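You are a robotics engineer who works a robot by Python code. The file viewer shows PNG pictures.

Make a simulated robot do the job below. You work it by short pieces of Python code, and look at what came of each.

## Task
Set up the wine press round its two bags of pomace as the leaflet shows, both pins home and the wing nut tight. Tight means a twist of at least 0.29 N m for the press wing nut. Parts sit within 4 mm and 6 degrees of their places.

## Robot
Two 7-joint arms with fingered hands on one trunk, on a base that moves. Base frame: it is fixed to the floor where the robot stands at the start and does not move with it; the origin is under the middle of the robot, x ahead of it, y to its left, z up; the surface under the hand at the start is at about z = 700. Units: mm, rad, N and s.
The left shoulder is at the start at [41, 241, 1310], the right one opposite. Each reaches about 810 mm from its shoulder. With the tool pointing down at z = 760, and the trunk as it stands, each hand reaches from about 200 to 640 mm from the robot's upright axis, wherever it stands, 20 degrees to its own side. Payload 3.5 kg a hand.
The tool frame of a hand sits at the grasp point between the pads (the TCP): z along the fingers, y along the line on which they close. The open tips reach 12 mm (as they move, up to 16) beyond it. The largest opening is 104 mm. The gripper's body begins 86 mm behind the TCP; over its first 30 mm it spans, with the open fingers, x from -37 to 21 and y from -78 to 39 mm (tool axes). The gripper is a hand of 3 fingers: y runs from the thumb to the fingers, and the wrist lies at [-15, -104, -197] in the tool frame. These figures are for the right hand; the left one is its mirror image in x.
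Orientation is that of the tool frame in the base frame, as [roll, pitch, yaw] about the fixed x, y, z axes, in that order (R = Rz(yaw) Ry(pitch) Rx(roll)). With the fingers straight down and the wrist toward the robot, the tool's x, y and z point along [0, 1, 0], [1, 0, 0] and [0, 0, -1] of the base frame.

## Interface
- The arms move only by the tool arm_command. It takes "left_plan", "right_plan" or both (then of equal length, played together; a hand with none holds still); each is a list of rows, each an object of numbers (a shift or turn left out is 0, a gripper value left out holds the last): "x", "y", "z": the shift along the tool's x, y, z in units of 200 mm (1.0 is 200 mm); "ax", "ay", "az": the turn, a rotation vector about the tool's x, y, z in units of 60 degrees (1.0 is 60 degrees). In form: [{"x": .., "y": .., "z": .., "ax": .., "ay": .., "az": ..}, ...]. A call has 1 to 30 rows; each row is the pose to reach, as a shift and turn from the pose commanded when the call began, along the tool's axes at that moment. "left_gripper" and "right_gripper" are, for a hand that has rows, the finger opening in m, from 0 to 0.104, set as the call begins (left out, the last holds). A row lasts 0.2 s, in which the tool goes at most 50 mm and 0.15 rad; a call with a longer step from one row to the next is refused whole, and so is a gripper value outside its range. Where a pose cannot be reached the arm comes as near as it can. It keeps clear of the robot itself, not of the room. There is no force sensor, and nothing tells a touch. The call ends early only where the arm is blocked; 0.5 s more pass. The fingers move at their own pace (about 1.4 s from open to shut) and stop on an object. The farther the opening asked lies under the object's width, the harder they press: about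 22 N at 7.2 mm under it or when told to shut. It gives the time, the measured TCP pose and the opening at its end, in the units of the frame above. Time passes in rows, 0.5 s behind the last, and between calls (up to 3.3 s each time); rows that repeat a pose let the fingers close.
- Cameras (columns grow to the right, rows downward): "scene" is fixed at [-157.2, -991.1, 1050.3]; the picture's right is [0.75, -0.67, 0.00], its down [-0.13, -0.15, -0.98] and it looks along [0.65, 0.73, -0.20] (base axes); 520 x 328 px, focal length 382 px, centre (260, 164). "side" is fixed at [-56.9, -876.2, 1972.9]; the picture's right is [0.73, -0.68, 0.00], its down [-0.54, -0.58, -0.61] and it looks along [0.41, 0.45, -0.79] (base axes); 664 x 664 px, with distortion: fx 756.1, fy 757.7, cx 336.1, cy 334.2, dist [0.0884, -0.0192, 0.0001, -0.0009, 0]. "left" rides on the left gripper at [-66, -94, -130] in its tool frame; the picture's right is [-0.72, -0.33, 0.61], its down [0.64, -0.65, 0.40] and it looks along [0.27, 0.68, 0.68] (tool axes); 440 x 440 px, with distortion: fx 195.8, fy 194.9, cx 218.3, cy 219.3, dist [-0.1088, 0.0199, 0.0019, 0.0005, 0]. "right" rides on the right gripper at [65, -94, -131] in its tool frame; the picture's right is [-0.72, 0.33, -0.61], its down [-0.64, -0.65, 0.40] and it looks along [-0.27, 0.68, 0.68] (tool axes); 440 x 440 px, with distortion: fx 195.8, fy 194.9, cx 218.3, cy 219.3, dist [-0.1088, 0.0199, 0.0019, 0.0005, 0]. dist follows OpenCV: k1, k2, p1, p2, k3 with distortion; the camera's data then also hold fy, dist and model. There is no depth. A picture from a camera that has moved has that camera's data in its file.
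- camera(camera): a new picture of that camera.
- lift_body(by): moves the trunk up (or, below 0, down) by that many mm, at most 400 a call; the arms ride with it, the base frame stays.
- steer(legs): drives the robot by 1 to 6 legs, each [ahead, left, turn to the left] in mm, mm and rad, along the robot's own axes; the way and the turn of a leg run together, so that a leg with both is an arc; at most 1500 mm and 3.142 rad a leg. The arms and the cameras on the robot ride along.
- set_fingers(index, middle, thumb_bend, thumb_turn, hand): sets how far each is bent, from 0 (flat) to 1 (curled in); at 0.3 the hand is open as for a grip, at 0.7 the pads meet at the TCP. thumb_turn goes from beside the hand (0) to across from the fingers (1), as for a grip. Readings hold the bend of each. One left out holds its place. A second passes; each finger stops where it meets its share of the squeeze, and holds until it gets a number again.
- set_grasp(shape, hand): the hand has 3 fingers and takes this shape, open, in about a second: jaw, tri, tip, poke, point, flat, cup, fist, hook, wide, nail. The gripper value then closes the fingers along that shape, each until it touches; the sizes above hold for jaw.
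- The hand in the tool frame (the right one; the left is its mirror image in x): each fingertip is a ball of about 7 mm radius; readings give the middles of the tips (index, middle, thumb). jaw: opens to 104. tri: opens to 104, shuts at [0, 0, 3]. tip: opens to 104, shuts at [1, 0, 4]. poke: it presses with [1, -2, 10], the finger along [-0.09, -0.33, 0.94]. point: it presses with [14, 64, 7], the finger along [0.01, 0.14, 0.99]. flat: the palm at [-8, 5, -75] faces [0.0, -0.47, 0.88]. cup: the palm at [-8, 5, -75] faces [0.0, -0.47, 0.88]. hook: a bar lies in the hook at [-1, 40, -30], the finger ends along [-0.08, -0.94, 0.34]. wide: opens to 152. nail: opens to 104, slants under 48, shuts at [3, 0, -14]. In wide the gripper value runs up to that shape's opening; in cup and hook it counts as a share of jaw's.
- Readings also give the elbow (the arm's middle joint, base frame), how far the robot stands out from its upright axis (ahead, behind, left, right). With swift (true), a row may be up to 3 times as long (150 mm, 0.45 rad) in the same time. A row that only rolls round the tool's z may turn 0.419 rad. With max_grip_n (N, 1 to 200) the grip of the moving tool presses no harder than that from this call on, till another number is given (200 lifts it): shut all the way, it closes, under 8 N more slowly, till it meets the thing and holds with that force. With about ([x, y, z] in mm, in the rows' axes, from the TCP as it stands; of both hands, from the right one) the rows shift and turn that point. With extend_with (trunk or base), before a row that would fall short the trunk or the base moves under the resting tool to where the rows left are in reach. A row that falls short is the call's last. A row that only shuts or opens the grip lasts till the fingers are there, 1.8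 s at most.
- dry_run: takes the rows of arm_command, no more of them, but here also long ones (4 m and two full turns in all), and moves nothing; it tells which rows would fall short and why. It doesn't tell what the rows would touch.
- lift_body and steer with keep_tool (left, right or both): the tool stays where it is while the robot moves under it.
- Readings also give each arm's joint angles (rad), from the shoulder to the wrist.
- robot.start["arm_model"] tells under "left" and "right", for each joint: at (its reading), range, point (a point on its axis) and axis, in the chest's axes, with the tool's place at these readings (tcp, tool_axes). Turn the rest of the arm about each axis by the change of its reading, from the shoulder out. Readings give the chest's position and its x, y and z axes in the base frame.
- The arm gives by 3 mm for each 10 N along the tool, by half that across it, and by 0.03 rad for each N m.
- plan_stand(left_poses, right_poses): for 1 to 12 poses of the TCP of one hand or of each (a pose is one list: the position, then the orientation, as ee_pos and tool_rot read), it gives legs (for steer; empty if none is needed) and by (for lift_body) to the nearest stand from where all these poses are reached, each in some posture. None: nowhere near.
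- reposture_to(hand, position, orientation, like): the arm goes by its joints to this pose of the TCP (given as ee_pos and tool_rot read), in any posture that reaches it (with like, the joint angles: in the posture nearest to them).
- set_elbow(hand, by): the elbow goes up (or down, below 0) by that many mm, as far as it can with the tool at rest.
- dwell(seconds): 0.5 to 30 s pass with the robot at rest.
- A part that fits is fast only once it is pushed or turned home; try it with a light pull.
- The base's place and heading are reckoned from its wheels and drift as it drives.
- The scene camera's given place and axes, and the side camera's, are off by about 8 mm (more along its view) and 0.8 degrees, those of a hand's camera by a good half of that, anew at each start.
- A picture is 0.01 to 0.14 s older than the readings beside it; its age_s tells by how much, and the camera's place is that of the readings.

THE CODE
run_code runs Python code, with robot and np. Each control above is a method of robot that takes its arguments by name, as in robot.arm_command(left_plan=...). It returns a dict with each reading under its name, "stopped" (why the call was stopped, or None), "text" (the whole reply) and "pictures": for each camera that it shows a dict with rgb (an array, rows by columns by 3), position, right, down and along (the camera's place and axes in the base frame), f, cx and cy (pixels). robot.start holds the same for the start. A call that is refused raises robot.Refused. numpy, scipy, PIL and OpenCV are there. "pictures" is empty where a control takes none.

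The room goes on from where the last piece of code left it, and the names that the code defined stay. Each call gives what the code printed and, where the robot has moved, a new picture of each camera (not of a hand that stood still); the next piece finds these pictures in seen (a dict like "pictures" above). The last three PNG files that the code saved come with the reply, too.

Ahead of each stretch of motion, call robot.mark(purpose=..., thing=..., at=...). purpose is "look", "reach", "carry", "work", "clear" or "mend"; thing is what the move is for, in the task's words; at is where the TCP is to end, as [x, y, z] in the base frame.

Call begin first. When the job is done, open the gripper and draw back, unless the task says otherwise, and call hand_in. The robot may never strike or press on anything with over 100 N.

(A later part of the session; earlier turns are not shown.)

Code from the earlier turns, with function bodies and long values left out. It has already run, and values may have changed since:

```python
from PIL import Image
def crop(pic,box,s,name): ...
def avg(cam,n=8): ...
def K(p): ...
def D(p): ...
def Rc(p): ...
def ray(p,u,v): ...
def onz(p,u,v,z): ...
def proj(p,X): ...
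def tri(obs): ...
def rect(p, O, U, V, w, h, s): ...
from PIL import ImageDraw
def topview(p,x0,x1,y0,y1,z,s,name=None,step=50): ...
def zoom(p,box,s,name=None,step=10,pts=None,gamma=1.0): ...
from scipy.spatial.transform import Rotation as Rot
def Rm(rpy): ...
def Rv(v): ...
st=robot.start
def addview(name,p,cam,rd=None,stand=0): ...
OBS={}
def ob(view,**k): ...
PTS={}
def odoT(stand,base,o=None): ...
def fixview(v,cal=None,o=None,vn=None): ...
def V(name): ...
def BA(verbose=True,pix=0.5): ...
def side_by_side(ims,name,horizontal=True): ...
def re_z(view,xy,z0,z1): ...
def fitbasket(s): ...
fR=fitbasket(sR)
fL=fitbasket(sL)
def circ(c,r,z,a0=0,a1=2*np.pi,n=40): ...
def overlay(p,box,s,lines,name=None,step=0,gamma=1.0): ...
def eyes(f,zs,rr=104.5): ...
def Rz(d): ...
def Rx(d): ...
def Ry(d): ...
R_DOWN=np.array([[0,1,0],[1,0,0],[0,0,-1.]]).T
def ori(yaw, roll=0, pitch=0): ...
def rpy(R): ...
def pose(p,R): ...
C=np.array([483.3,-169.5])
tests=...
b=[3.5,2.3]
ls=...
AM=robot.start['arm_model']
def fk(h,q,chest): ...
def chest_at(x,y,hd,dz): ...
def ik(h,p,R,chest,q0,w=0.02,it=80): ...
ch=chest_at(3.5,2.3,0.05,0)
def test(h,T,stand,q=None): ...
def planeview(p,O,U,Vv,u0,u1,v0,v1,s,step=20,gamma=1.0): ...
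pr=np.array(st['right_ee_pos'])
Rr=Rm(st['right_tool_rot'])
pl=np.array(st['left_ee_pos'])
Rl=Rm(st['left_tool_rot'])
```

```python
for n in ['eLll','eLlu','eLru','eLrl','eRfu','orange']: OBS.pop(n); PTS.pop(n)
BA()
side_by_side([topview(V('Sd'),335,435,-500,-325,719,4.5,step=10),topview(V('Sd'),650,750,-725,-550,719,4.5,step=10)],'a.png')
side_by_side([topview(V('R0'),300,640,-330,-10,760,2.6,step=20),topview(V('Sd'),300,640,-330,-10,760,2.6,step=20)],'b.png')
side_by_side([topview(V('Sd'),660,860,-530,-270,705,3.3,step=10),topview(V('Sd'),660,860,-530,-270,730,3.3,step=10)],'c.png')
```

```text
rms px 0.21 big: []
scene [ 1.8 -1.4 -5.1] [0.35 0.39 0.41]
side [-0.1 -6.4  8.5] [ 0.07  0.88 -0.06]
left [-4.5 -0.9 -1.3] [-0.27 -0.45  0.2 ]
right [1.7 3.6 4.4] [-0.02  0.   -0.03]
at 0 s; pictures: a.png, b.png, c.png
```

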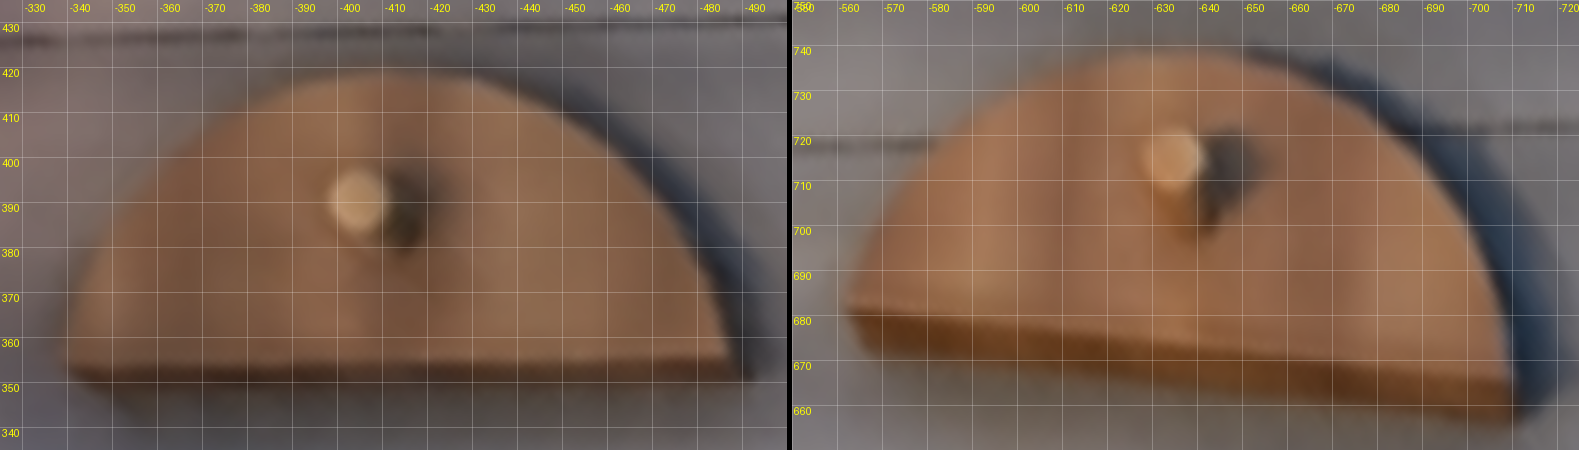

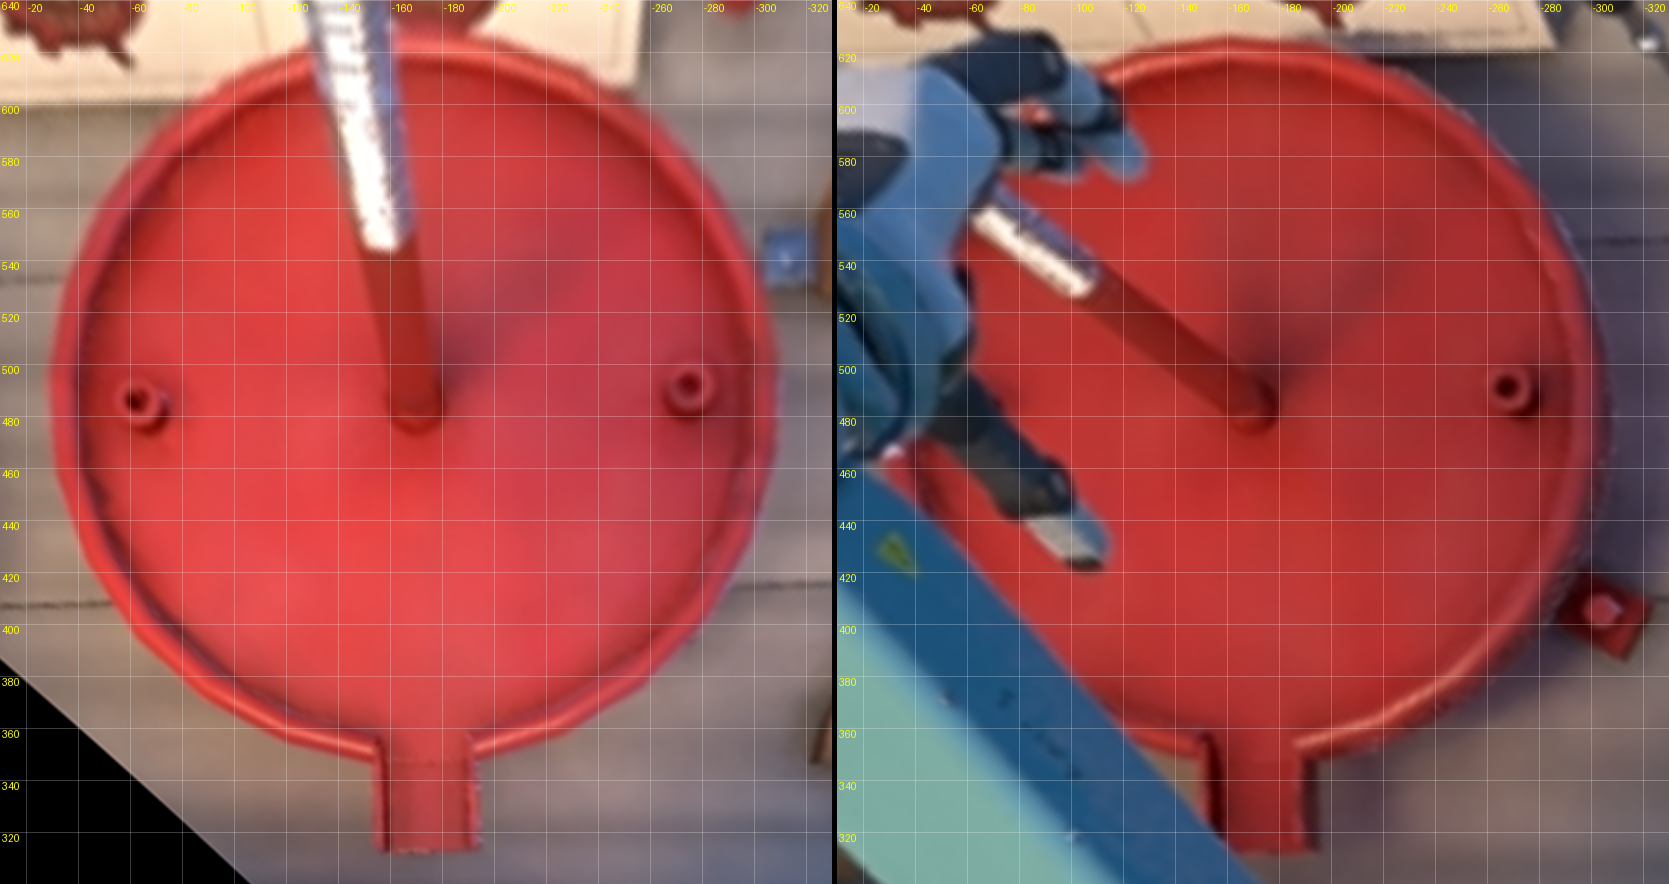

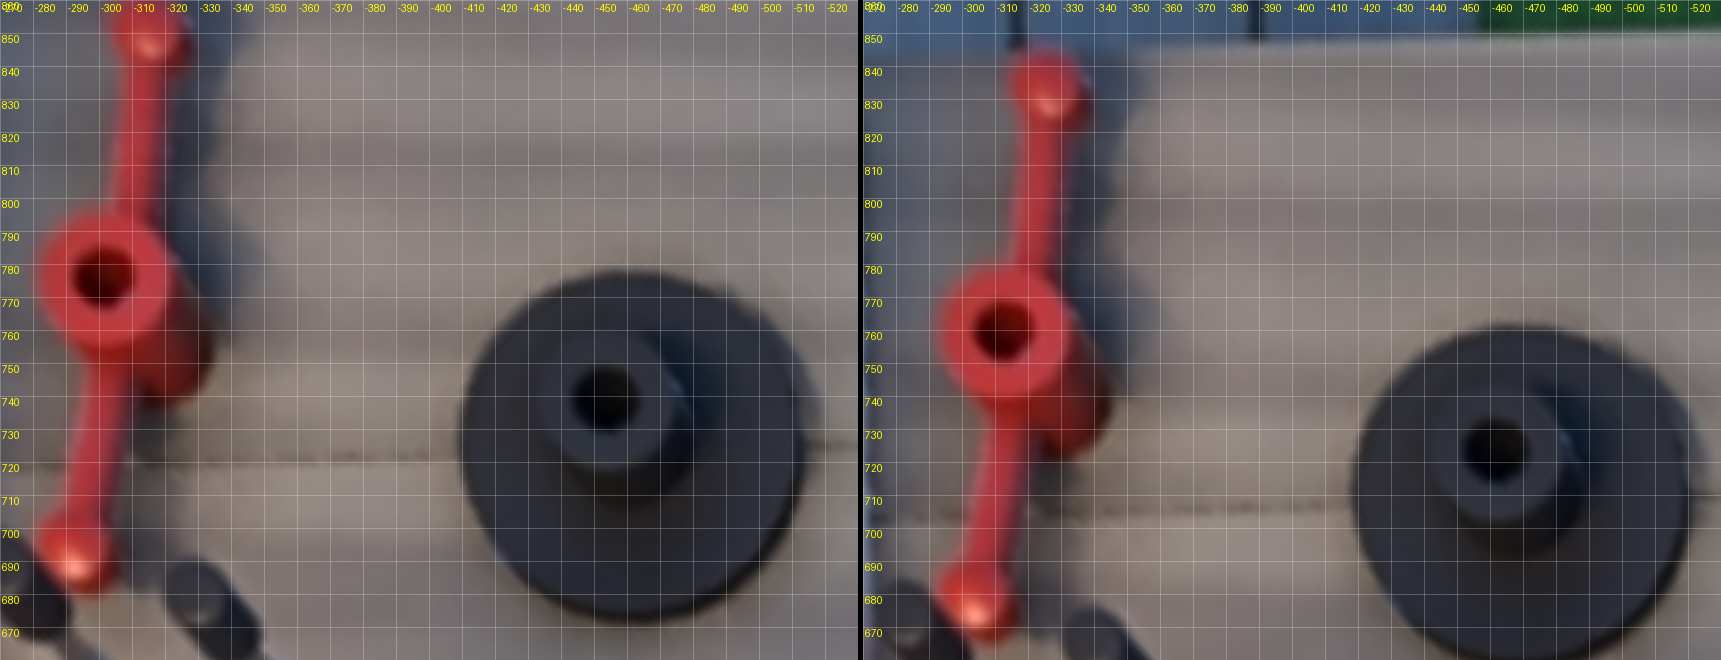

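```python
def sd_cyl(X,c,r,z0,z1):
    a=np.hypot(X[:,0]-c[0],X[:,1]-c[1])-r; b=np.abs(X[:,2]-(z0+z1)/2)-(z1-z0)/2
    return np.hypot(np.maximum(a,0),np.maximum(b,0))+np.minimum(np.maximum(a,b),0)
def sd_box(X,c,hs,R):
    q=np.abs((X-np.array(c))@R)-np.array(hs); return np.linalg.norm(np.maximum(q,0),axis=1)+np.minimum(q.max(1),0)
def sd_seg(X,c,ang,R,cut,z0,z1):
    d=np.array([np.cos(np.radians(ang)),np.sin(np.radians(ang))])
    return np.maximum(sd_cyl(X,c,R,z0,z1),cut-(X[:,:2]-np.array(c))@d)
def sd_arc(X,c,ang,r,t,z0,z1):
    Y=(X-np.array([c[0],c[1],0]))@Rz(ang)
    a=np.where(Y[:,0]>0,np.abs(np.hypot(Y[:,0],Y[:,1])-r),np.hypot(Y[:,0],np.abs(Y[:,1])-r))-t
    b=np.abs(X[:,2]-(z0+z1)/2)-(z1-z0)/2
    return np.hypot(np.maximum(a,0),np.maximum(b,0))+np.minimum(np.maximum(a,b),0)
lc=(PTS['TL']+PTS['TR']+PTS['BL']+PTS['BR'])/4; lu=PTS['TL']-PTS['TR'];lw=np.linalg.norm(lu);lu/=lw; lv=PTS['TL']-PTS['BL'];lh=np.linalg.norm(lv);lv/=lh
WORLD={
 'table':lambda X:sd_box(X,[565,100,680],[290,840,20],Rz(1.6)),
 'tray':lambda X:sd_cyl(X,C,135,700,759),
 'rim':lambda X:np.hypot(np.hypot(X[:,0]-C[0],X[:,1]-C[1])-131,X[:,2]-768)-4.5,
 'spindle':lambda X:sd_cyl(X,C,9,759,992),
 'leaflet':lambda X:sd_box(X,lc,[lw/2,lh/2,2],np.array([lu,lv,np.cross(lu,lv)]).T),
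 'bag1':lambda X:sd_seg(X,(374,267),90,67,11,700,824),
 'bag2':lambda X:sd_seg(X,(733,187),84,67,11,700,824),
 'basL':lambda X:sd_arc(X,fL[:2],np.degrees(fL[3]),85,6,700,860),
 'basR':lambda X:sd_arc(X,fR[:2],np.degrees(fR[3]),85,6,700,860),
 'blk1':lambda X:sd_box(X,[334,80,717],[14,58,17],Rz(0)),
 'blk2':lambda X:sd_box(X,[545,305,717],[58,14,17],Rz(0)),
 'holder':lambda X:sd_box(X,[579,-387,730],[18,44,30],Rz(1.6)),
 'pin1':lambda X:sd_cyl(X,(583,-356),8,759,886),
 'pin2':lambda X:sd_cyl(X,(578,-406),8,759,886),
 'bungs':lambda X:sd_box(X,[410,495,740],[80,85,42],Rz(0)),
 'airlock':lambda X:sd_cyl(X,(565,489),40,700,850),
 'demijohn':lambda X:sd_cyl(X,(430,730),135,700,1150),
 'pl1':lambda X:sd_cyl(X,(382,-413),8,700,741),
}
def hand_spheres(h,w):
    g=w/2+7; S_=[]
    def chain(pts,n=4):
        for (a,ra),(b,rb) in zip(pts[:-1],pts[1:]):
            for t in np.linspace(0,1,n+1): S_.append(list(np.array(a)*(1-t)+np.array(b)*t)+[ra*(1-t)+rb*t])
    chain([((0,-g,3),7),((0,-(w*.40+14),-17),9),((0,-(w*.17+26),-55),13),((0,-33,-88),16)])
    chain([((6,g,3),7),((8,w*.43+16,-13),8.5),((11,w*.28+32,-36),9.5),((12,35,-72),10)])
    chain([((-11,g,4),7),((-14,w*.43+16,-11),8.5),((-17,w*.28+34,-36),9.5),((-18,35,-72),10)])
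    nf=len(S_)
    for x in(-22,-8,6): chain([((x,28,-80),14),((x,-10,-98),18),((x,-45,-118),22)],3)
    S_+=[[-15,-55,-142,43],[65,-94,-131,22],[35,-80,-145,15],[-15,-80,-172,40]]
    S_=np.array(S_,float)
    if h=='left': S_[:,0]*=-1
    return S_,nf
def arm_spheres(pts,ax):
    S_=[]
    for t in np.linspace(.3,1,6): S_.append(list(pts[1]*(1-t)+pts[3]*t)+[48])
    for t in np.linspace(0,1,9): S_.append(list(pts[3]*(1-t)+pts[5]*t)+[42])
    for s in(-22,22): S_.append(list(pts[3]+s*ax[3])+[54]); S_.append(list(pts[5]+s*ax[5])+[42])
    return np.array(S_)
def clearance(h,p,R,w,q=None,chest=None,skip=(),held=None):
    H,nf=hand_spheres(h,w); H=np.c_[H[:,:3]@R.T+p,H[:,3]]
    groups={'fingers':H[:nf],'hand':H[nf:]}
    if q is not None:
        _,_,pts,ax=fk(h,q,chest); groups['arm']=arm_spheres(pts,ax)
    if held is not None: groups['held']=np.c_[held[:,:3]@R.T+p,held[:,3]]
    out={}
    for g,X in groups.items():
        for n,f in WORLD.items():
            if n in skip or (g,n) in skip: continue
            out[(g,n)]=float((f(X[:,:3])-X[:,3]).min())
    return out
def margin(h,q):
    rg=np.array(AM[h]['range']); return np.minimum(q-rg[:,0],rg[:,1]-q)
def seq(h,T,stand,q=None,verbose=True):
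    ch=chest_at(*stand); q=st[h+'_joint angles'] if q is None else q; worst=9;cl=999
    for k,(p,R) in T.items():
        q,e,pts=ik(h,np.array(p,float),R,ch,q,it=50)
        c=clearance(h,np.array(p,float),R,60,q,ch); ca=min((v,n) for n,v in c.items() if n[0]=='arm')
        m=margin(h,q).min()-e/100; worst=min(worst,m); cl=min(cl,ca[0])
        if verbose: print(f'{k:12s} err {e:5.1f} sw {np.linalg.norm(pts[5]-pts[1]):.0f} m {m:.2f} q',q.round(2),'elbow',pts[3].round(0),round(ca[0]),ca[1][1])
    return worst,cl
TL_={
 'b1 above':([400,305,900],ori(-90,-20)),
 'b1':([400,305,808],ori(-90,-20)),
 'front hi':([440,-80,950],ori(0,-20)),
 'front':([445,-143,867],ori(1.6,-20)),
 'b2 above':([690,228,900],ori(84,-25)),
 'b2':([715,228,808],ori(84,-25)),
 'back hi':([530,-80,950],ori(1.6,-25)),
 'back':([521,-148,867],ori(1.6,-25)),
 'bas':([514,101,848],ori(-22.7)),
 'bas hi':([580,-50,1045],ori(-5)),
 'bas hi2':([590,-167,1045],ori(1.6)),
 'bas back':([568,-167,907],ori(1.6)),
}
import itertools,time
t0=time.time();res=[]
for x,y,hd,dz in itertools.product([30,70],[-40,-100,-160],[0,-10,-20],[0,-60,-120]):
    res.append((seq('left',TL_,(x,y,hd,dz),verbose=False),(x,y,hd,dz)))
res.sort(reverse=True)
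for r in res[:10]: print(np.round(r[0],2),r[1])
seq('left',TL_,res[0][1]); print(time.time()-t0)
```

```text
[ 0.32 61.62] (30, -40, -10, -60)
[ 0.32 61.68] (70, -40, -10, 0)
[ 0.3  61.65] (30, -40, -20, 0)
[ 0.25 61.71] (30, -40, -10, -120)
[ 0.22 61.54] (30, -100, 0, -120)
[ 0.22 61.65] (70, -100, 0, -60)
[ 0.21 61.95] (70, -40, -10, -60)
[ 0.21 61.67] (70, -100, -10, 0)
[ 0.21 61.96] (70, -40, -20, 0)
[ 0.2  61.67] (70, -40, 0, -120)
b1 above     err   0.0 sw 467 m 0.41 q [ 0.28  1.15 -0.34  1.48  1.88 -1.6  -1.26] elbow [ 208.  446. 1128.] 131 demijohn
b1           err   0.0 sw 508 m 0.52 q [ 0.37  1.03 -0.57  1.22  1.82 -1.48 -1.47] elbow [ 224.  421. 1096.] 99 airlock
front hi     err   0.0 sw 317 m 0.32 q [ 0.52  0.33 -0.87  2.19  0.12 -1.65  1.28] elbow [266. 237. 996.] 119 bag1
front        err   0.0 sw 397 m 0.58 q [ 0.48  0.18 -1.    1.84 -0.07 -1.42  1.38] elbow [248. 193. 982.] 123 bag1
b2 above     err   0.0 sw 510 m 0.47 q [ 0.71  0.2  -0.21  1.21 -0.42 -1.54  1.83] elbow [ 315.  207. 1030.] 149 bag1
b2           err   0.0 sw 571 m 0.52 q [ 0.85  0.12 -0.18  0.61 -0.54 -1.14  2.04] elbow [ 342.  177. 1059.] 87 basL
back hi      err   0.0 sw 382 m 0.57 q [ 0.55  0.25 -0.64  1.91  0.21 -1.43  1.1 ] elbow [274. 217. 999.] 122 bag1
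back         err   0.0 sw 443 m 0.55 q [ 0.56  0.15 -0.87  1.61  0.06 -1.19  1.28] elbow [271. 183. 995.] 90 spindle
bas          err   0.0 sw 378 m 0.58 q [ 0.52  0.86 -0.88  1.93  0.48 -1.04  0.72] elbow [ 255.  378. 1067.] 153 basL
bas hi       err   0.0 sw 427 m 0.39 q [ 1.33  0.41 -1.21  1.7   0.71 -1.62  1.19] elbow [ 397.  234. 1176.] 229 spindle
bas hi2      err   0.0 sw 510 m 0.42 q [ 1.54  0.02 -1.46  1.21  0.82 -1.52  1.39] elbow [ 400.  111. 1227.] 195 spindle
bas back     err   0.0 sw 514 m 0.40 q [ 1.26 -0.   -1.52  1.18  0.56 -1.38  1.48] elbow [ 380.  110. 1142.] 62 spindle
38.55226683616638
at 0 s; pictures: none, as the robot has not moved
```

```python
seq('left',TL_,(70,-40,-12,0))
TR_={
 'basR hi':([489,-696,920],ori(103.3)),
 'basR':([489,-696,848],ori(103.3)),
 'mid':([370,-450,960],ori(40)),
 'front out':([370,-172,960],ori(1.6)),
 'front':([399,-172,907],ori(1.6)),
 'pin':([580,-380,875],ori(0)),
 'pin hi':([580,-380,1000],ori(0)),
 'pinR hi':([486,-273,1090],ori(0)),
 'pinR':([486,-273,940],ori(0)),
 'pinL hi':([480,-66,1090],ori(10)),
 'pinL':([480,-66,940],ori(10)),
 'pl2':([701,-640,730],ori(0,0,15)),
 'pl2 put':([522,-168,914],ori(6,20)),
 'pl1':([382,-414,730],ori(-80,0)),
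 'pl1 hi':([400,-300,1000],ori(0,0)),
 'pl1 put':([444,-171,914],ori(100,-10)),
 'disc':([726,-460,720],ori(0)),
 'disc hi':([483,-170,1030],ori(0)),
 'nut':([757,-315,720],ori(60)),
 'nut hi':([483,-170,1020],ori(60)),
}
res=[]
for x,y,hd,dz in itertools.product([80],[-200,-280,-360],[0,15,30],[0,-100]):
    res.append((seq('right',TR_,(x,y,hd,dz),verbose=False),(x,y,hd,dz)))
res.sort(reverse=True)
for r in res[:10]: print(np.round(r[0],2),r[1])
seq('right',TR_,res[0][1])
```

```text
b1 above     err   0.0 sw 458 m 0.49 q [-0.1   1.08 -0.09  1.53  1.78 -1.52 -1.35] elbow [ 216.  442. 1162.] 131 demijohn
b1           err   0.0 sw 511 m 0.60 q [ 0.1   0.95 -0.39  1.21  1.74 -1.41 -1.57] elbow [ 239.  411. 1128.] 101 airlock
front hi     err   0.0 sw 313 m 0.31 q [ 0.07  0.14 -0.66  2.21 -0.2  -1.47  0.98] elbow [ 185.  204. 1009.] 164 bag1
front        err   0.0 sw 405 m 0.49 q [ 0.17  0.09 -0.85  1.8  -0.32 -1.24  1.26] elbow [ 207.  180. 1011.] 135 spindle
b2 above     err   0.0 sw 491 m 0.50 q [ 0.48  0.1  -0.    1.33 -0.59 -1.42  1.79] elbow [ 308.  183. 1048.] 164 basL
b2           err   0.0 sw 562 m 0.49 q [ 0.65  0.08  0.    0.74 -0.7  -1.07  2.05] elbow [ 347.  170. 1075.] 87 basL
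back hi      err   0.0 sw 368 m 0.54 q [ 0.28  0.21 -0.57  1.97  0.04 -1.32  1.04] elbow [ 252.  213. 1024.] 158 bag1
back         err   0.0 sw 444 m 0.53 q [ 0.35  0.13 -0.8   1.61 -0.12 -1.07  1.28] elbow [ 261.  180. 1026.] 90 spindle
bas          err   0.0 sw 378 m 0.58 q [ 0.27  0.84 -0.81  1.93  0.28 -0.94  0.79] elbow [ 263.  377. 1102.] 153 basL
bas hi       err   0.0 sw 390 m 0.29 q [ 1.03  0.43 -1.06  1.87  0.46 -1.71  1.18] elbow [ 414.  234. 1160.] 229 spindle
bas hi2      err   0.0 sw 478 m 0.38 q [ 1.32  0.08 -1.38  1.42  0.59 -1.63  1.47] elbow [ 438.  120. 1222.] 195 spindle
bas back     err   0.0 sw 502 m 0.44 q [ 1.05  0.04 -1.46  1.26  0.35 -1.43  1.54] elbow [ 401.  115. 1147.] 62 spindle
[-0.65 18.01] (80, -280, 30, 0)
[-0.91 11.41] (80, -360, 30, 0)
[-1.28 16.9 ] (80, -280, 30, -100)
[-1.54 25.08] (80, -360, 30, -100)
[-1.75 19.17] (80, -200, 30, -100)
[-1.83 25.18] (80, -280, 0, 0)
[-2.09 13.28] (80, -280, 15, 0)
[-2.51 11.1 ] (80, -200, 15, 0)
[-2.57 10.52] (80, -200, 0, -100)
[ -2.74 -25.36] (80, -280, 0, -100)
basR hi      err   0.0 sw 476 m 0.33 q [-0.71  0.86  0.84  1.43  1.69 -1.67 -1.92] elbow [ 258. -738. 1165.] 228 basR
basR         err   0.0 sw 509 m 0.47 q [-0.57  0.86  0.59  1.21  1.67 -1.54 -2.08] elbow [ 276. -725. 1147.] 165 basR
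mid          err  65.2 sw 235 m -0.65 q [-0.75 -0.17  0.76  2.51  1.03 -1.33 -0.78] elbow [  43. -548. 1086.] 212 basR
front out    err   0.0 sw 323 m 0.15 q [-0.14 -0.25 -0.77  2.17 -0.94 -1.75  0.81] elbow [ 153. -409. 1025.] 222 spindle
front        err   0.0 sw 355 m 0.27 q [-0.08 -0.13 -0.71  2.03 -0.78 -1.66  0.95] elbow [ 187. -432. 1013.] 166 spindle
pin          err   0.0 sw 348 m 0.45 q [-0.12  0.39 -0.08  2.06 -0.07 -1.35  0.77] elbow [ 271. -581. 1029.] 151 basR
pin hi       err   0.0 sw 278 m 0.16 q [ 0.08  0.59 -0.09  2.35  0.16 -1.79  0.85] elbow [ 346. -601. 1059.] 143 basR
pinR hi      err   0.0 sw 238 m 0.01 q [ 1.8   0.76 -1.85  2.5   1.02 -1.79  2.25] elbow [ 532. -518. 1343.] 288 spindle
pinR         err   0.0 sw 293 m 0.22 q [ 1.1   0.77 -1.71  2.29  0.38 -1.79  2.08] elbow [ 503. -536. 1186.] 161 spindle
pinL hi      err   0.0 sw 402 m 0.36 q [ 1.75  0.17 -1.77  1.82  1.06 -1.65  2.02] elbow [ 506. -343. 1341.] 267 spindle
pinL         err   0.0 sw 437 m 0.39 q [ 1.27  0.16 -1.74  1.65  0.59 -1.61  1.95] elbow [ 488. -350. 1199.] 133 spindle
pl2          err   0.0 sw 582 m 0.28 q [ 0.79  0.82 -2.04  0.32 -0.23  0.4   2.59] elbow [ 457. -578. 1134.] 81 basR
pl2 put      err   0.0 sw 359 m 0.50 q [ 0.93  0.71 -1.53  2.01  0.18 -1.31  2.03] elbow [ 486. -528. 1151.] 99 spindle
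pl1          err   0.0 sw 430 m 0.19 q [-0.24  0.13 -0.4   1.68 -0.46 -1.81  2.34] elbow [ 194. -530. 1015.] 119 rim
pl1 hi       err  33.7 sw 235 m -0.34 q [-0.3  -0.27 -0.54  2.51 -0.96 -1.73  0.44] elbow [ 119. -428. 1033.] 235 spindle
pl1 put      err   0.0 sw 349 m 0.45 q [ 0.26  0.45 -0.62  2.06  0.65 -1.26 -0.49] elbow [ 360. -535. 1041.] 114 spindle
disc         err   0.0 sw 552 m 0.74 q [ 0.33  0.34  0.14  0.86  0.1  -0.57  0.31] elbow [ 375. -511. 1044.] 18 pin2
disc hi      err   0.0 sw 333 m 0.08 q [ 0.26 -0.29 -0.49  2.13 -0.76 -1.93  0.57] elbow [ 254. -346. 1035.] 187 spindle
nut          err  86.1 sw 581 m -0.52 q [ 0.72  0.33 -0.46  0.37  1.39 -0.67 -1.27] elbow [ 447. -448. 1096.] 37 pin2
nut hi       err   0.0 sw 308 m 0.28 q [ 0.68  0.62 -0.85  2.23  0.6  -1.49  0.59] elbow [ 457. -527. 1112.] 200 spindle
at 0 s; pictures: none, as the robot has not moved
```

```python
from scipy.spatial.transform import Slerp
RD=robot.start; STAND=0; CMD={}; LOG=[]
def meas(h,rd=None):
    rd=RD if rd is None else rd
    return np.array(rd[h+'_ee_pos'],float),Rm(rd[h+'_tool_rot'])
def r2w(p,R):
    Q,t=odoT(STAND,RD['robot x, y, heading']); return Q@p+t,Q@R
def w2r(p,R):
    Q,t=odoT(STAND,RD['robot x, y, heading']); return Q.T@(np.array(p,float)-t),Q.T@R
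def now(h): return r2w(*meas(h))
def cmdw(h): return r2w(*CMD[h])
def sync(hs=('left','right')):
    for h in hs: CMD[h]=meas(h)
def chest_now():
    cp,cR=r2w(np.array(RD['chest position'],float),np.array(RD['chest axes'],float).T); return cp,cR
def traj(start,wps,smooth=2.0):
    # wps: (p,R[,mm per row[,rad per row]]) in the world frame
    ts=[0.];ps=[start[0]];Rs=[start[1]]
    for w in wps:
        p=np.array(w[0],float);R=w[1];v=w[2] if len(w)>2 else 42;om=w[3] if len(w)>3 else .135
        d=max(np.linalg.norm(p-ps[-1])/v,np.linalg.norm(Rot.from_matrix(Rs[-1].T@R).as_rotvec())/om,1e-3)
        ts.append(ts[-1]+d);ps.append(p);Rs.append(R)
    n=max(1,int(np.ceil(ts[-1]+smooth-1e-6))); ts=np.array(ts)*(n-smooth)/ts[-1] if n>smooth else np.array(ts)*1e-3/ts[-1]
    sl=Slerp(ts,Rot.from_matrix(np.array(Rs)));ps=np.array(ps);out=[]
    for k in range(1,n+1):
        tt=np.clip(k-np.linspace(0,smooth,15),0,ts[-1])
        out.append((np.array([np.interp(tt,ts,ps[:,i]).mean() for i in range(3)]),sl(tt).mean().as_matrix()))
    out[-1]=(ps[-1],Rs[-1]); return out
def rows(h,T):
    p0,R0_=CMD[h];out=[]
    for p,R in T:
        p,R=w2r(p,R); d=R0_.T@(p-p0)/200; a=Rot.from_matrix(R0_.T@R).as_rotvec()/(np.pi/3)
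        out.append(dict(x=float(d[0]),y=float(d[1]),z=float(d[2]),ax=float(a[0]),ay=float(a[1]),az=float(a[2])))
    return out
def check(h,T,w,skip=(),held=None,q=None,chest=None,show=5,dry=True):
    ch=chest_now() if chest is None else chest; q=np.array(RD[h+'_joint angles']) if q is None else q; best={};me=0;mm=9
    for i,(p,R) in enumerate(T):
        q,e,pts=ik(h,p,R,ch,q,it=22,w=.01); me=max(me,e);mm=min(mm,margin(h,q).min())
        for k,v in clearance(h,p,R,w,q,ch,skip,held).items():
            if v<best.get(k,(1e9,))[0]: best[k]=(v,i)
    print(h,len(T),'rows; ik err %.1f margin %.2f'%(me,mm),'q',q.round(2),[(k[0]+'-'+k[1],round(v[0]),v[1]) for k,v in sorted(best.items(),key=lambda a:a[1][0])[:show]])
    if dry and chest is None: print('dry:',robot.dry_run(**{h+'_plan':rows(h,T)})['text'][:400])
    return q
def report(hs):
    for h in hs:
        p,R=now(h);pc,Rc_=cmdw(h)
        print(h,'at',p.round(1),'off cmd',(p-pc).round(1),'rot deg',np.degrees(Rot.from_matrix(R@Rc_.T).as_rotvec()).round(2),'grip',RD[h+'_grip_width'],'q',np.round(RD[h+'_joint angles'],2),'elbow',RD[h+'_elbow'])
def run(left=None,right=None,lg=None,rg=None,quiet=False,**kw):
    global RD
    n=max(len(left or []),len(right or [])); a=dict(kw);hs=[]
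    for h,T,g in(('left',left,lg),('right',right,rg)):
        if T:
            T=list(T)+[T[-1]]*(n-len(T)); a[h+'_plan']=rows(h,T); hs.append((h,T))
            if g is not None: a[h+'_gripper']=g/1000
    RD=robot.arm_command(**a); LOG.append(RD['text'])
    for h,T in hs: CMD[h]=w2r(*T[-1])
    if RD['stopped']: print('STOPPED',RD['stopped'])
    if not quiet: report([h for h,_ in hs]); print('t',RD['time'],'chest',RD['chest position'],RD['robot x, y, heading'])
    return RD
def grip(h,g,**kw): return run(**{h:[cmdw(h)],h[0]+'g':g},**kw)
def snap(tag,cams=('scene','side','left','right'),n=4):
    for c in cams: addview({'scene':'S','side':'Sd','left':'L','right':'R'}[c]+tag,avg(c,n),c,RD,STAND)
robot.mark(purpose='reach',thing='bag of pomace',at=[475,-11,1057])
RD=robot.steer(legs=[[70,-35,-0.21]]); STAND=1; sync()
print(RD['text'])
```

```text
time: 1.7
left_ee_pos: [472.3, -14.6, 1058.1]
left_tool_rot: [-3.141, -0.002, 1.356]
left_grip_width: 103.8
left_shape: jaw
left_bend: [0.3, 0.3, 0.3, 0.97]
left_fingertips: [[-5.6, 57.5, 2.8], [11.3, 58.5, 3.7], [-0.4, -58.7, 1.9]]
left_joint angles: [0.304, -0.126, -0.401, 2.351, -0.29, -2.004, 0.208]
left_elbow: [238.3, 115.5, 1027.9]
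right_ee_pos: [389.5, -382.9, 1015.1]
right_tool_rot: [-3.14, 0.001, 1.356]
right_grip_width: 103.8
right_shape: jaw
right_bend: [0.3, 0.3, 0.3, 0.97]
right_fingertips: [[5.9, 58.1, 3.4], [-10.4, 59.0, 3.9], [0.4, -58.9, 2.0]]
right_joint angles: [0.12, 0.454, -0.058, 2.391, 0.344, -1.73, 0.368]
right_elbow: [69.7, -424.2, 1040.9]
trunk travel left (down, up): [-405.0, 349.0]
robot x, y, heading: [60.4, -42.0, -0.212]
stands out: [469.0, 240.0, 300.0, 438.0]
chest position: [83.9, -47.0, 1310.4]
chest axes: [[0.9753, -0.213, -0.0586], [0.2134, 0.977, -0.0001], [0.0573, -0.0124, 0.9983]]
at 2 s; pictures: scene, right, left, side
```

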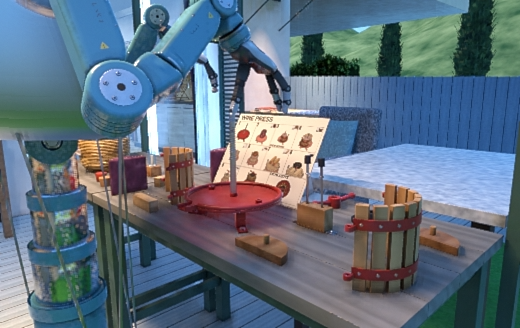

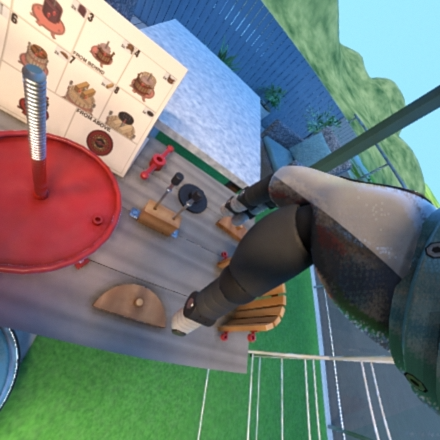

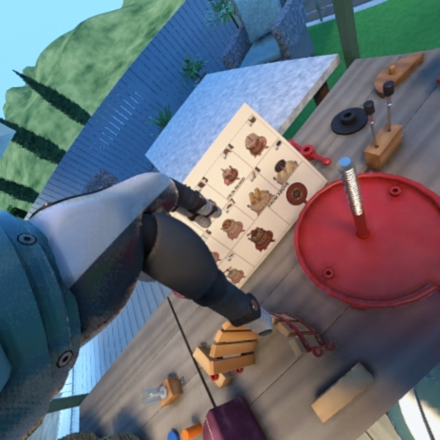

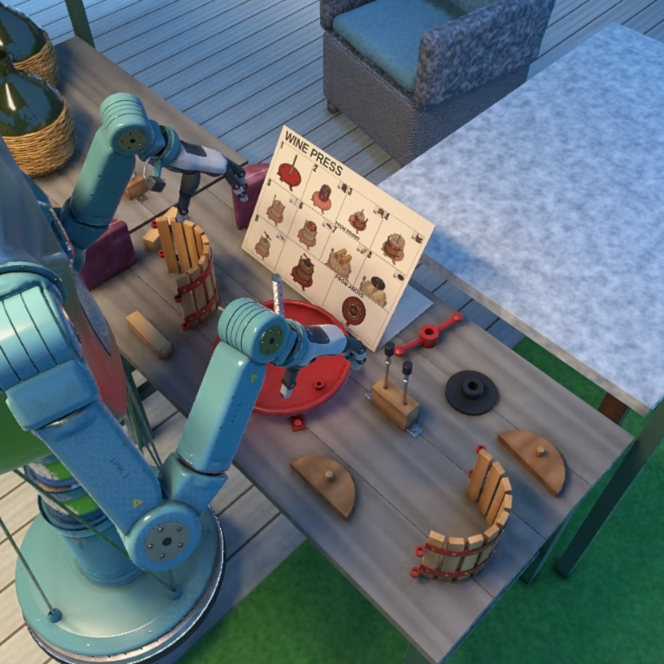

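```python
snap('1')
TILES={}
def tiles(view,names=None,name='a.png',half=9,s=10,cols=8,gamma=.8,extra={}):
    p=V(view); H,W=p['rgb'].shape[:2]; items=[]
    src=dict(PTS);src.update(extra)
    for n in (names or list(src)):
        X=src[n]
        c=Rc(p)@(X-p['position'])
        if c[2]<=20 or np.hypot(c[0],c[1])/c[2]>2.2: continue
        u,v=proj(p,X)[0]
        if 3<u<W-3 and 3<v<H-3: items.append((n,u,v))
    T=2*half*s; rows_=int(np.ceil(len(items)/cols)); im=Image.new('RGB',(cols*T,max(1,rows_)*T)); TILES[view]={}
    for i,(n,u,v) in enumerate(items):
        t=zoom(p,(u-half,v-half,u+half+.01,v+half+.01),s,step=0,gamma=gamma); d=ImageDraw.Draw(t,'RGBA'); c=half*s
        for a,b in[((c-25,c),(c-8,c)),((c+8,c),(c+25,c)),((c,c-25),(c,c-8)),((c,c+8),(c,c+25))]: d.line([a,b],fill=(0,255,0,220))
        d.text((3,3),n,fill=(255,255,0,255)); d.rectangle([0,0,T-1,T-1],outline=(0,0,0,255))
        x0,y0=(i%cols)*T,(i//cols)*T; im.paste(t,(x0,y0)); TILES[view][n]=(u-half,v-half,x0,y0,s)
    im.save(name)
def pick(view,**k):
    for n,(x,y) in k.items():
        u0,v0,x0,y0,s=TILES[view][n]; OBS.setdefault(n,{})[view]=(u0+(x-x0)/s,v0+(y-y0)/s)
tiles('L1',name='a.png'); tiles('R1',name='b.png')
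ex={}
for h in('left','right'):
    p,R=now(h)
    for i,f in enumerate(['in','mi','th']): ex[f+h[0].upper()+'1']=p+R@np.array(RD[h+'_fingertips'][i])
tiles('Sd1',list(ex)+['tip'],'c.png',extra=ex); im1=Image.open('c.png').copy(); tiles('S1',list(ex),'c.png',extra=ex); side_by_side([im1,Image.open('c.png')],'c.png',False)
```

```text
at 2 s; pictures: a.png, b.png, c.png
```

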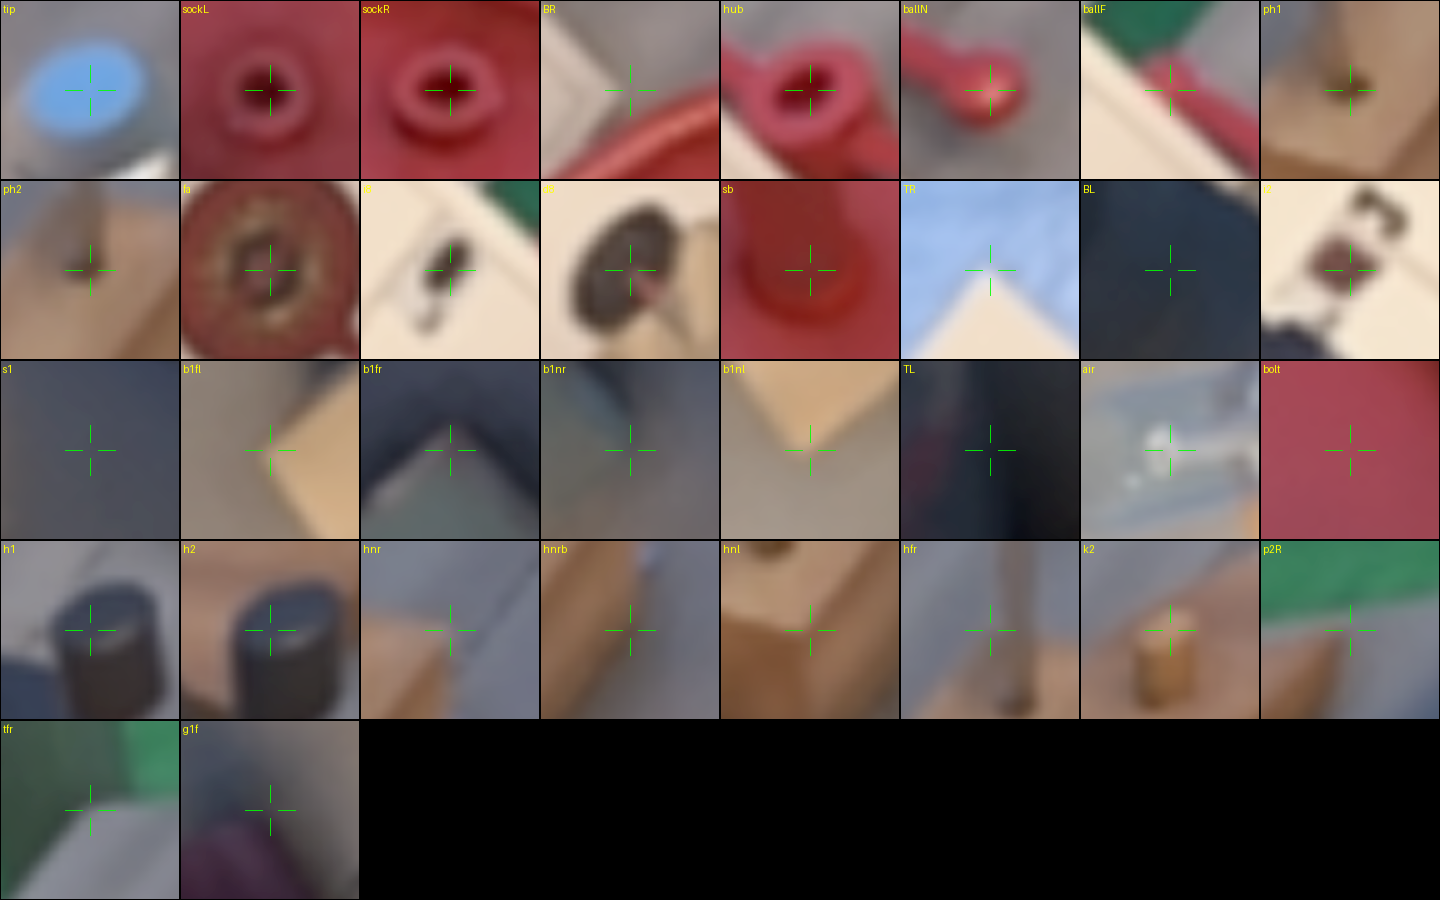

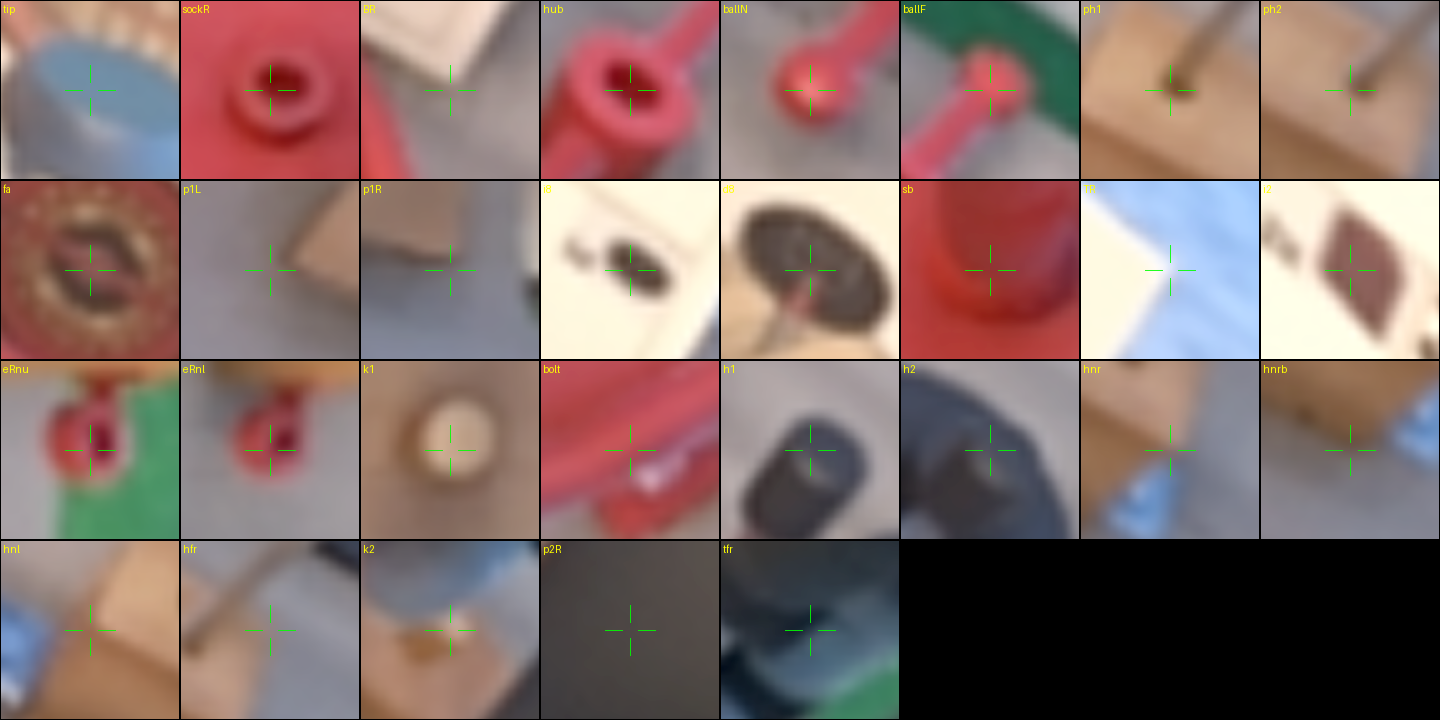

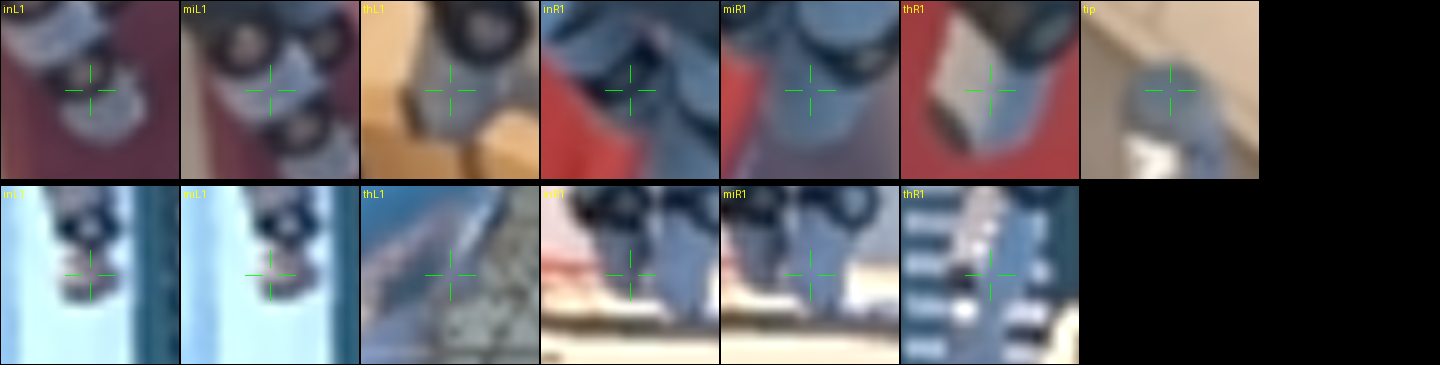

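```python
pick('L1',tip=(84,88),sockL=(265,90),sockR=(447,88),BR=(621,93),hub=(804,88),ballN=(985,87),ph1=(1349,87),fa=(266,269),i8=(447,265),d8=(624,269),TR=(988,267),i2=(1343,265),b1fl=(261,452),b1fr=(456,424),b1nl=(803,462),air=(1163,449),h1=(101,614),h2=(287,612),hnr=(452,627),k2=(1166,625),tfr=(91,806))
pick('R1',tip=(112,89),sockR=(282,84),BR=(454,84),hub=(633,84),ballN=(815,84),ballF=(993,82),ph1=(1180,87),ph2=(1361,86),fa=(96,269),p1L=(289,263),p1R=(463,262),i8=(638,269),d8=(815,269),TR=(1170,272),i2=(1361,273),eRnu=(101,443),eRnl=(284,440),k1=(458,440),h1=(828,452),hnr=(1178,446),k2=(456,626))
BA()
for n in ['tip','sb','sockL','sockR','tfr','g1n','g1f']: print(n,PTS[n].round(1))
side_by_side([topview(V('L1'),440,640,220,400,733,4,step=10),topview(V('Sd1'),440,640,220,400,733,4,step=10)],'a.png')
side_by_side([topview(V('L0'),290,460,250,360,820,5,step=10),topview(V('Sd'),290,460,250,360,820,5,step=10),topview(V('L0'),290,460,250,360,702,5,step=10)],'b.png')
```

```text
rms px 0.25 big: [('R0', 'p1L', [1.4, 0.1]), ('L1', 'b1fr', [-0.5, 1.4])]
scene [ 1.9 -2.5 -5.5] [0.28 0.4  0.39]
side [-0.6 -5.5  7.7] [ 0.1   0.92 -0.08]
left [-4.7 -1.   0.1] [-0.32 -0.4   0.12]
right [1.2 2.9 4. ] [-0.08  0.   -0.06]
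odo 1 [-0.879  1.293 -0.002]
tip [ 483.8 -168.8  992.7]
sb [ 483.9 -169.1  761.3]
sockL [481.2 -65.8 769.9]
sockR [ 486.9 -272.8  769.8]
tfr [ 878.5 -737.   701.5]
g1n [309.2 277.6 703.7]
g1f [440.5 280.9 703.1]
at 2 s; pictures: a.png, b.png
```

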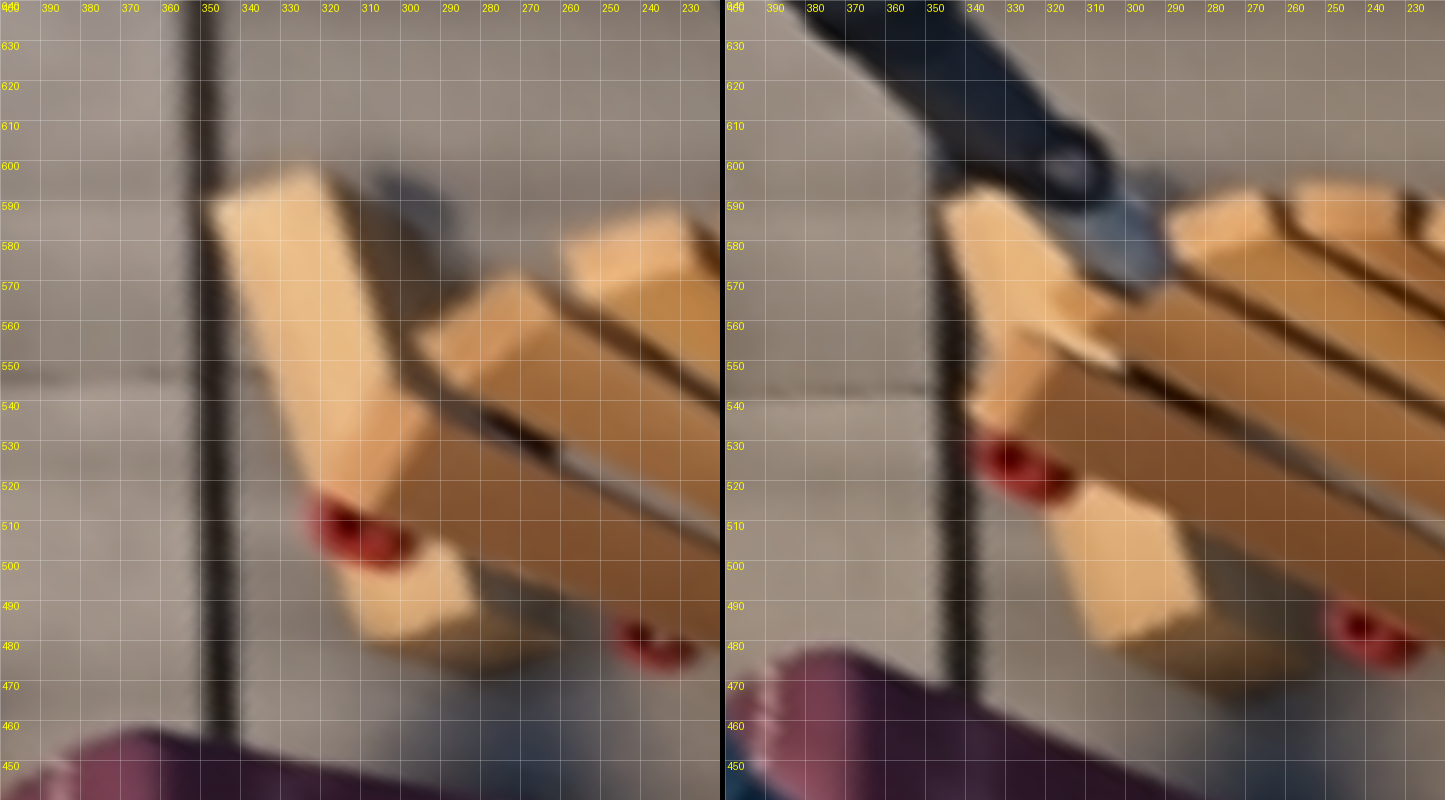

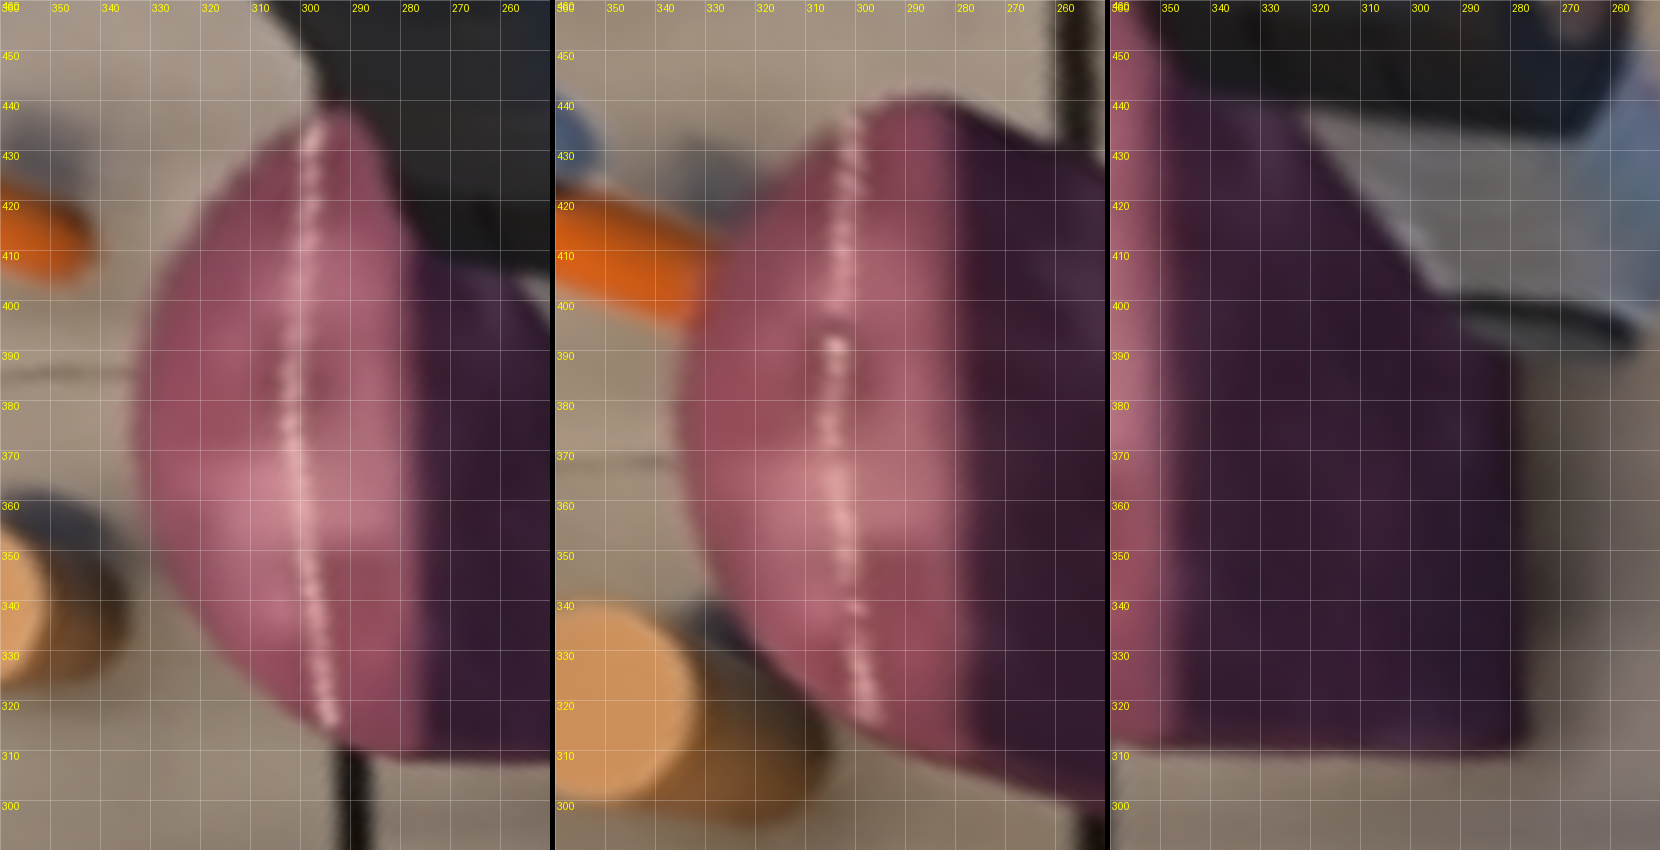

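```python
C=(PTS['tip'][:2]+PTS['sb'][:2]+PTS['sockL'][:2]+PTS['sockR'][:2])/4
d=PTS['sockL']-PTS['sockR']; PSI=np.degrees(np.arctan2(-d[0],d[1])); print(C,PSI)
WORLD['blk2']=lambda X:sd_box(X,[538.5,315,717],[58,14,17],Rz(19.5))
def frame(o,yaw): return np.array([o[0],o[1],o[2]],float),Rz(yaw)
def mul(A,B): return A[0]+A[1]@np.array(B[0],float),A[1]@B[1]
def inv(A): return -A[1].T@A[0],A[1].T
# bag frame: origin = middle of flat face at the bottom, x toward the round side
bag1=frame((375,277.3,701),91.4)
G1=(np.array([25.6,-26,102]),ori(180,-20))
g=mul(bag1,G1); print(g[0],g[1].round(2))
pre=(g[0]-g[1][:,2]*75,g[1])
T=traj(cmdw('left'),[([470,200,990],ori(-60,-12)),pre])
check('left',T,90)
```

```text
[ 483.966 -169.129] 1.5881961566447862
[400.367 303.528 803.   ] [[ 0.94  0.02 -0.34]
 [ 0.02 -1.   -0.01]
 [-0.34  0.   -0.94]]
left 13 rows; ik err 0.0 margin 0.00 q [ 0.07  0.96 -0.14  1.35  1.67 -1.58 -1.39] [('fingers-basL', 31, 10), ('fingers-bag1', 35, 12), ('hand-basL', 87, 12), ('fingers-bungs', 97, 12), ('hand-bag1', 108, 12)]
dry: every row is in reach
left fingertips at the last pose, as now bent (base frame): [[422.0, 245.0, 872.0], [437.0, 244.0, 865.0], [425.0, 362.0, 870.0]]
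at 2 s; pictures: scene, side
```

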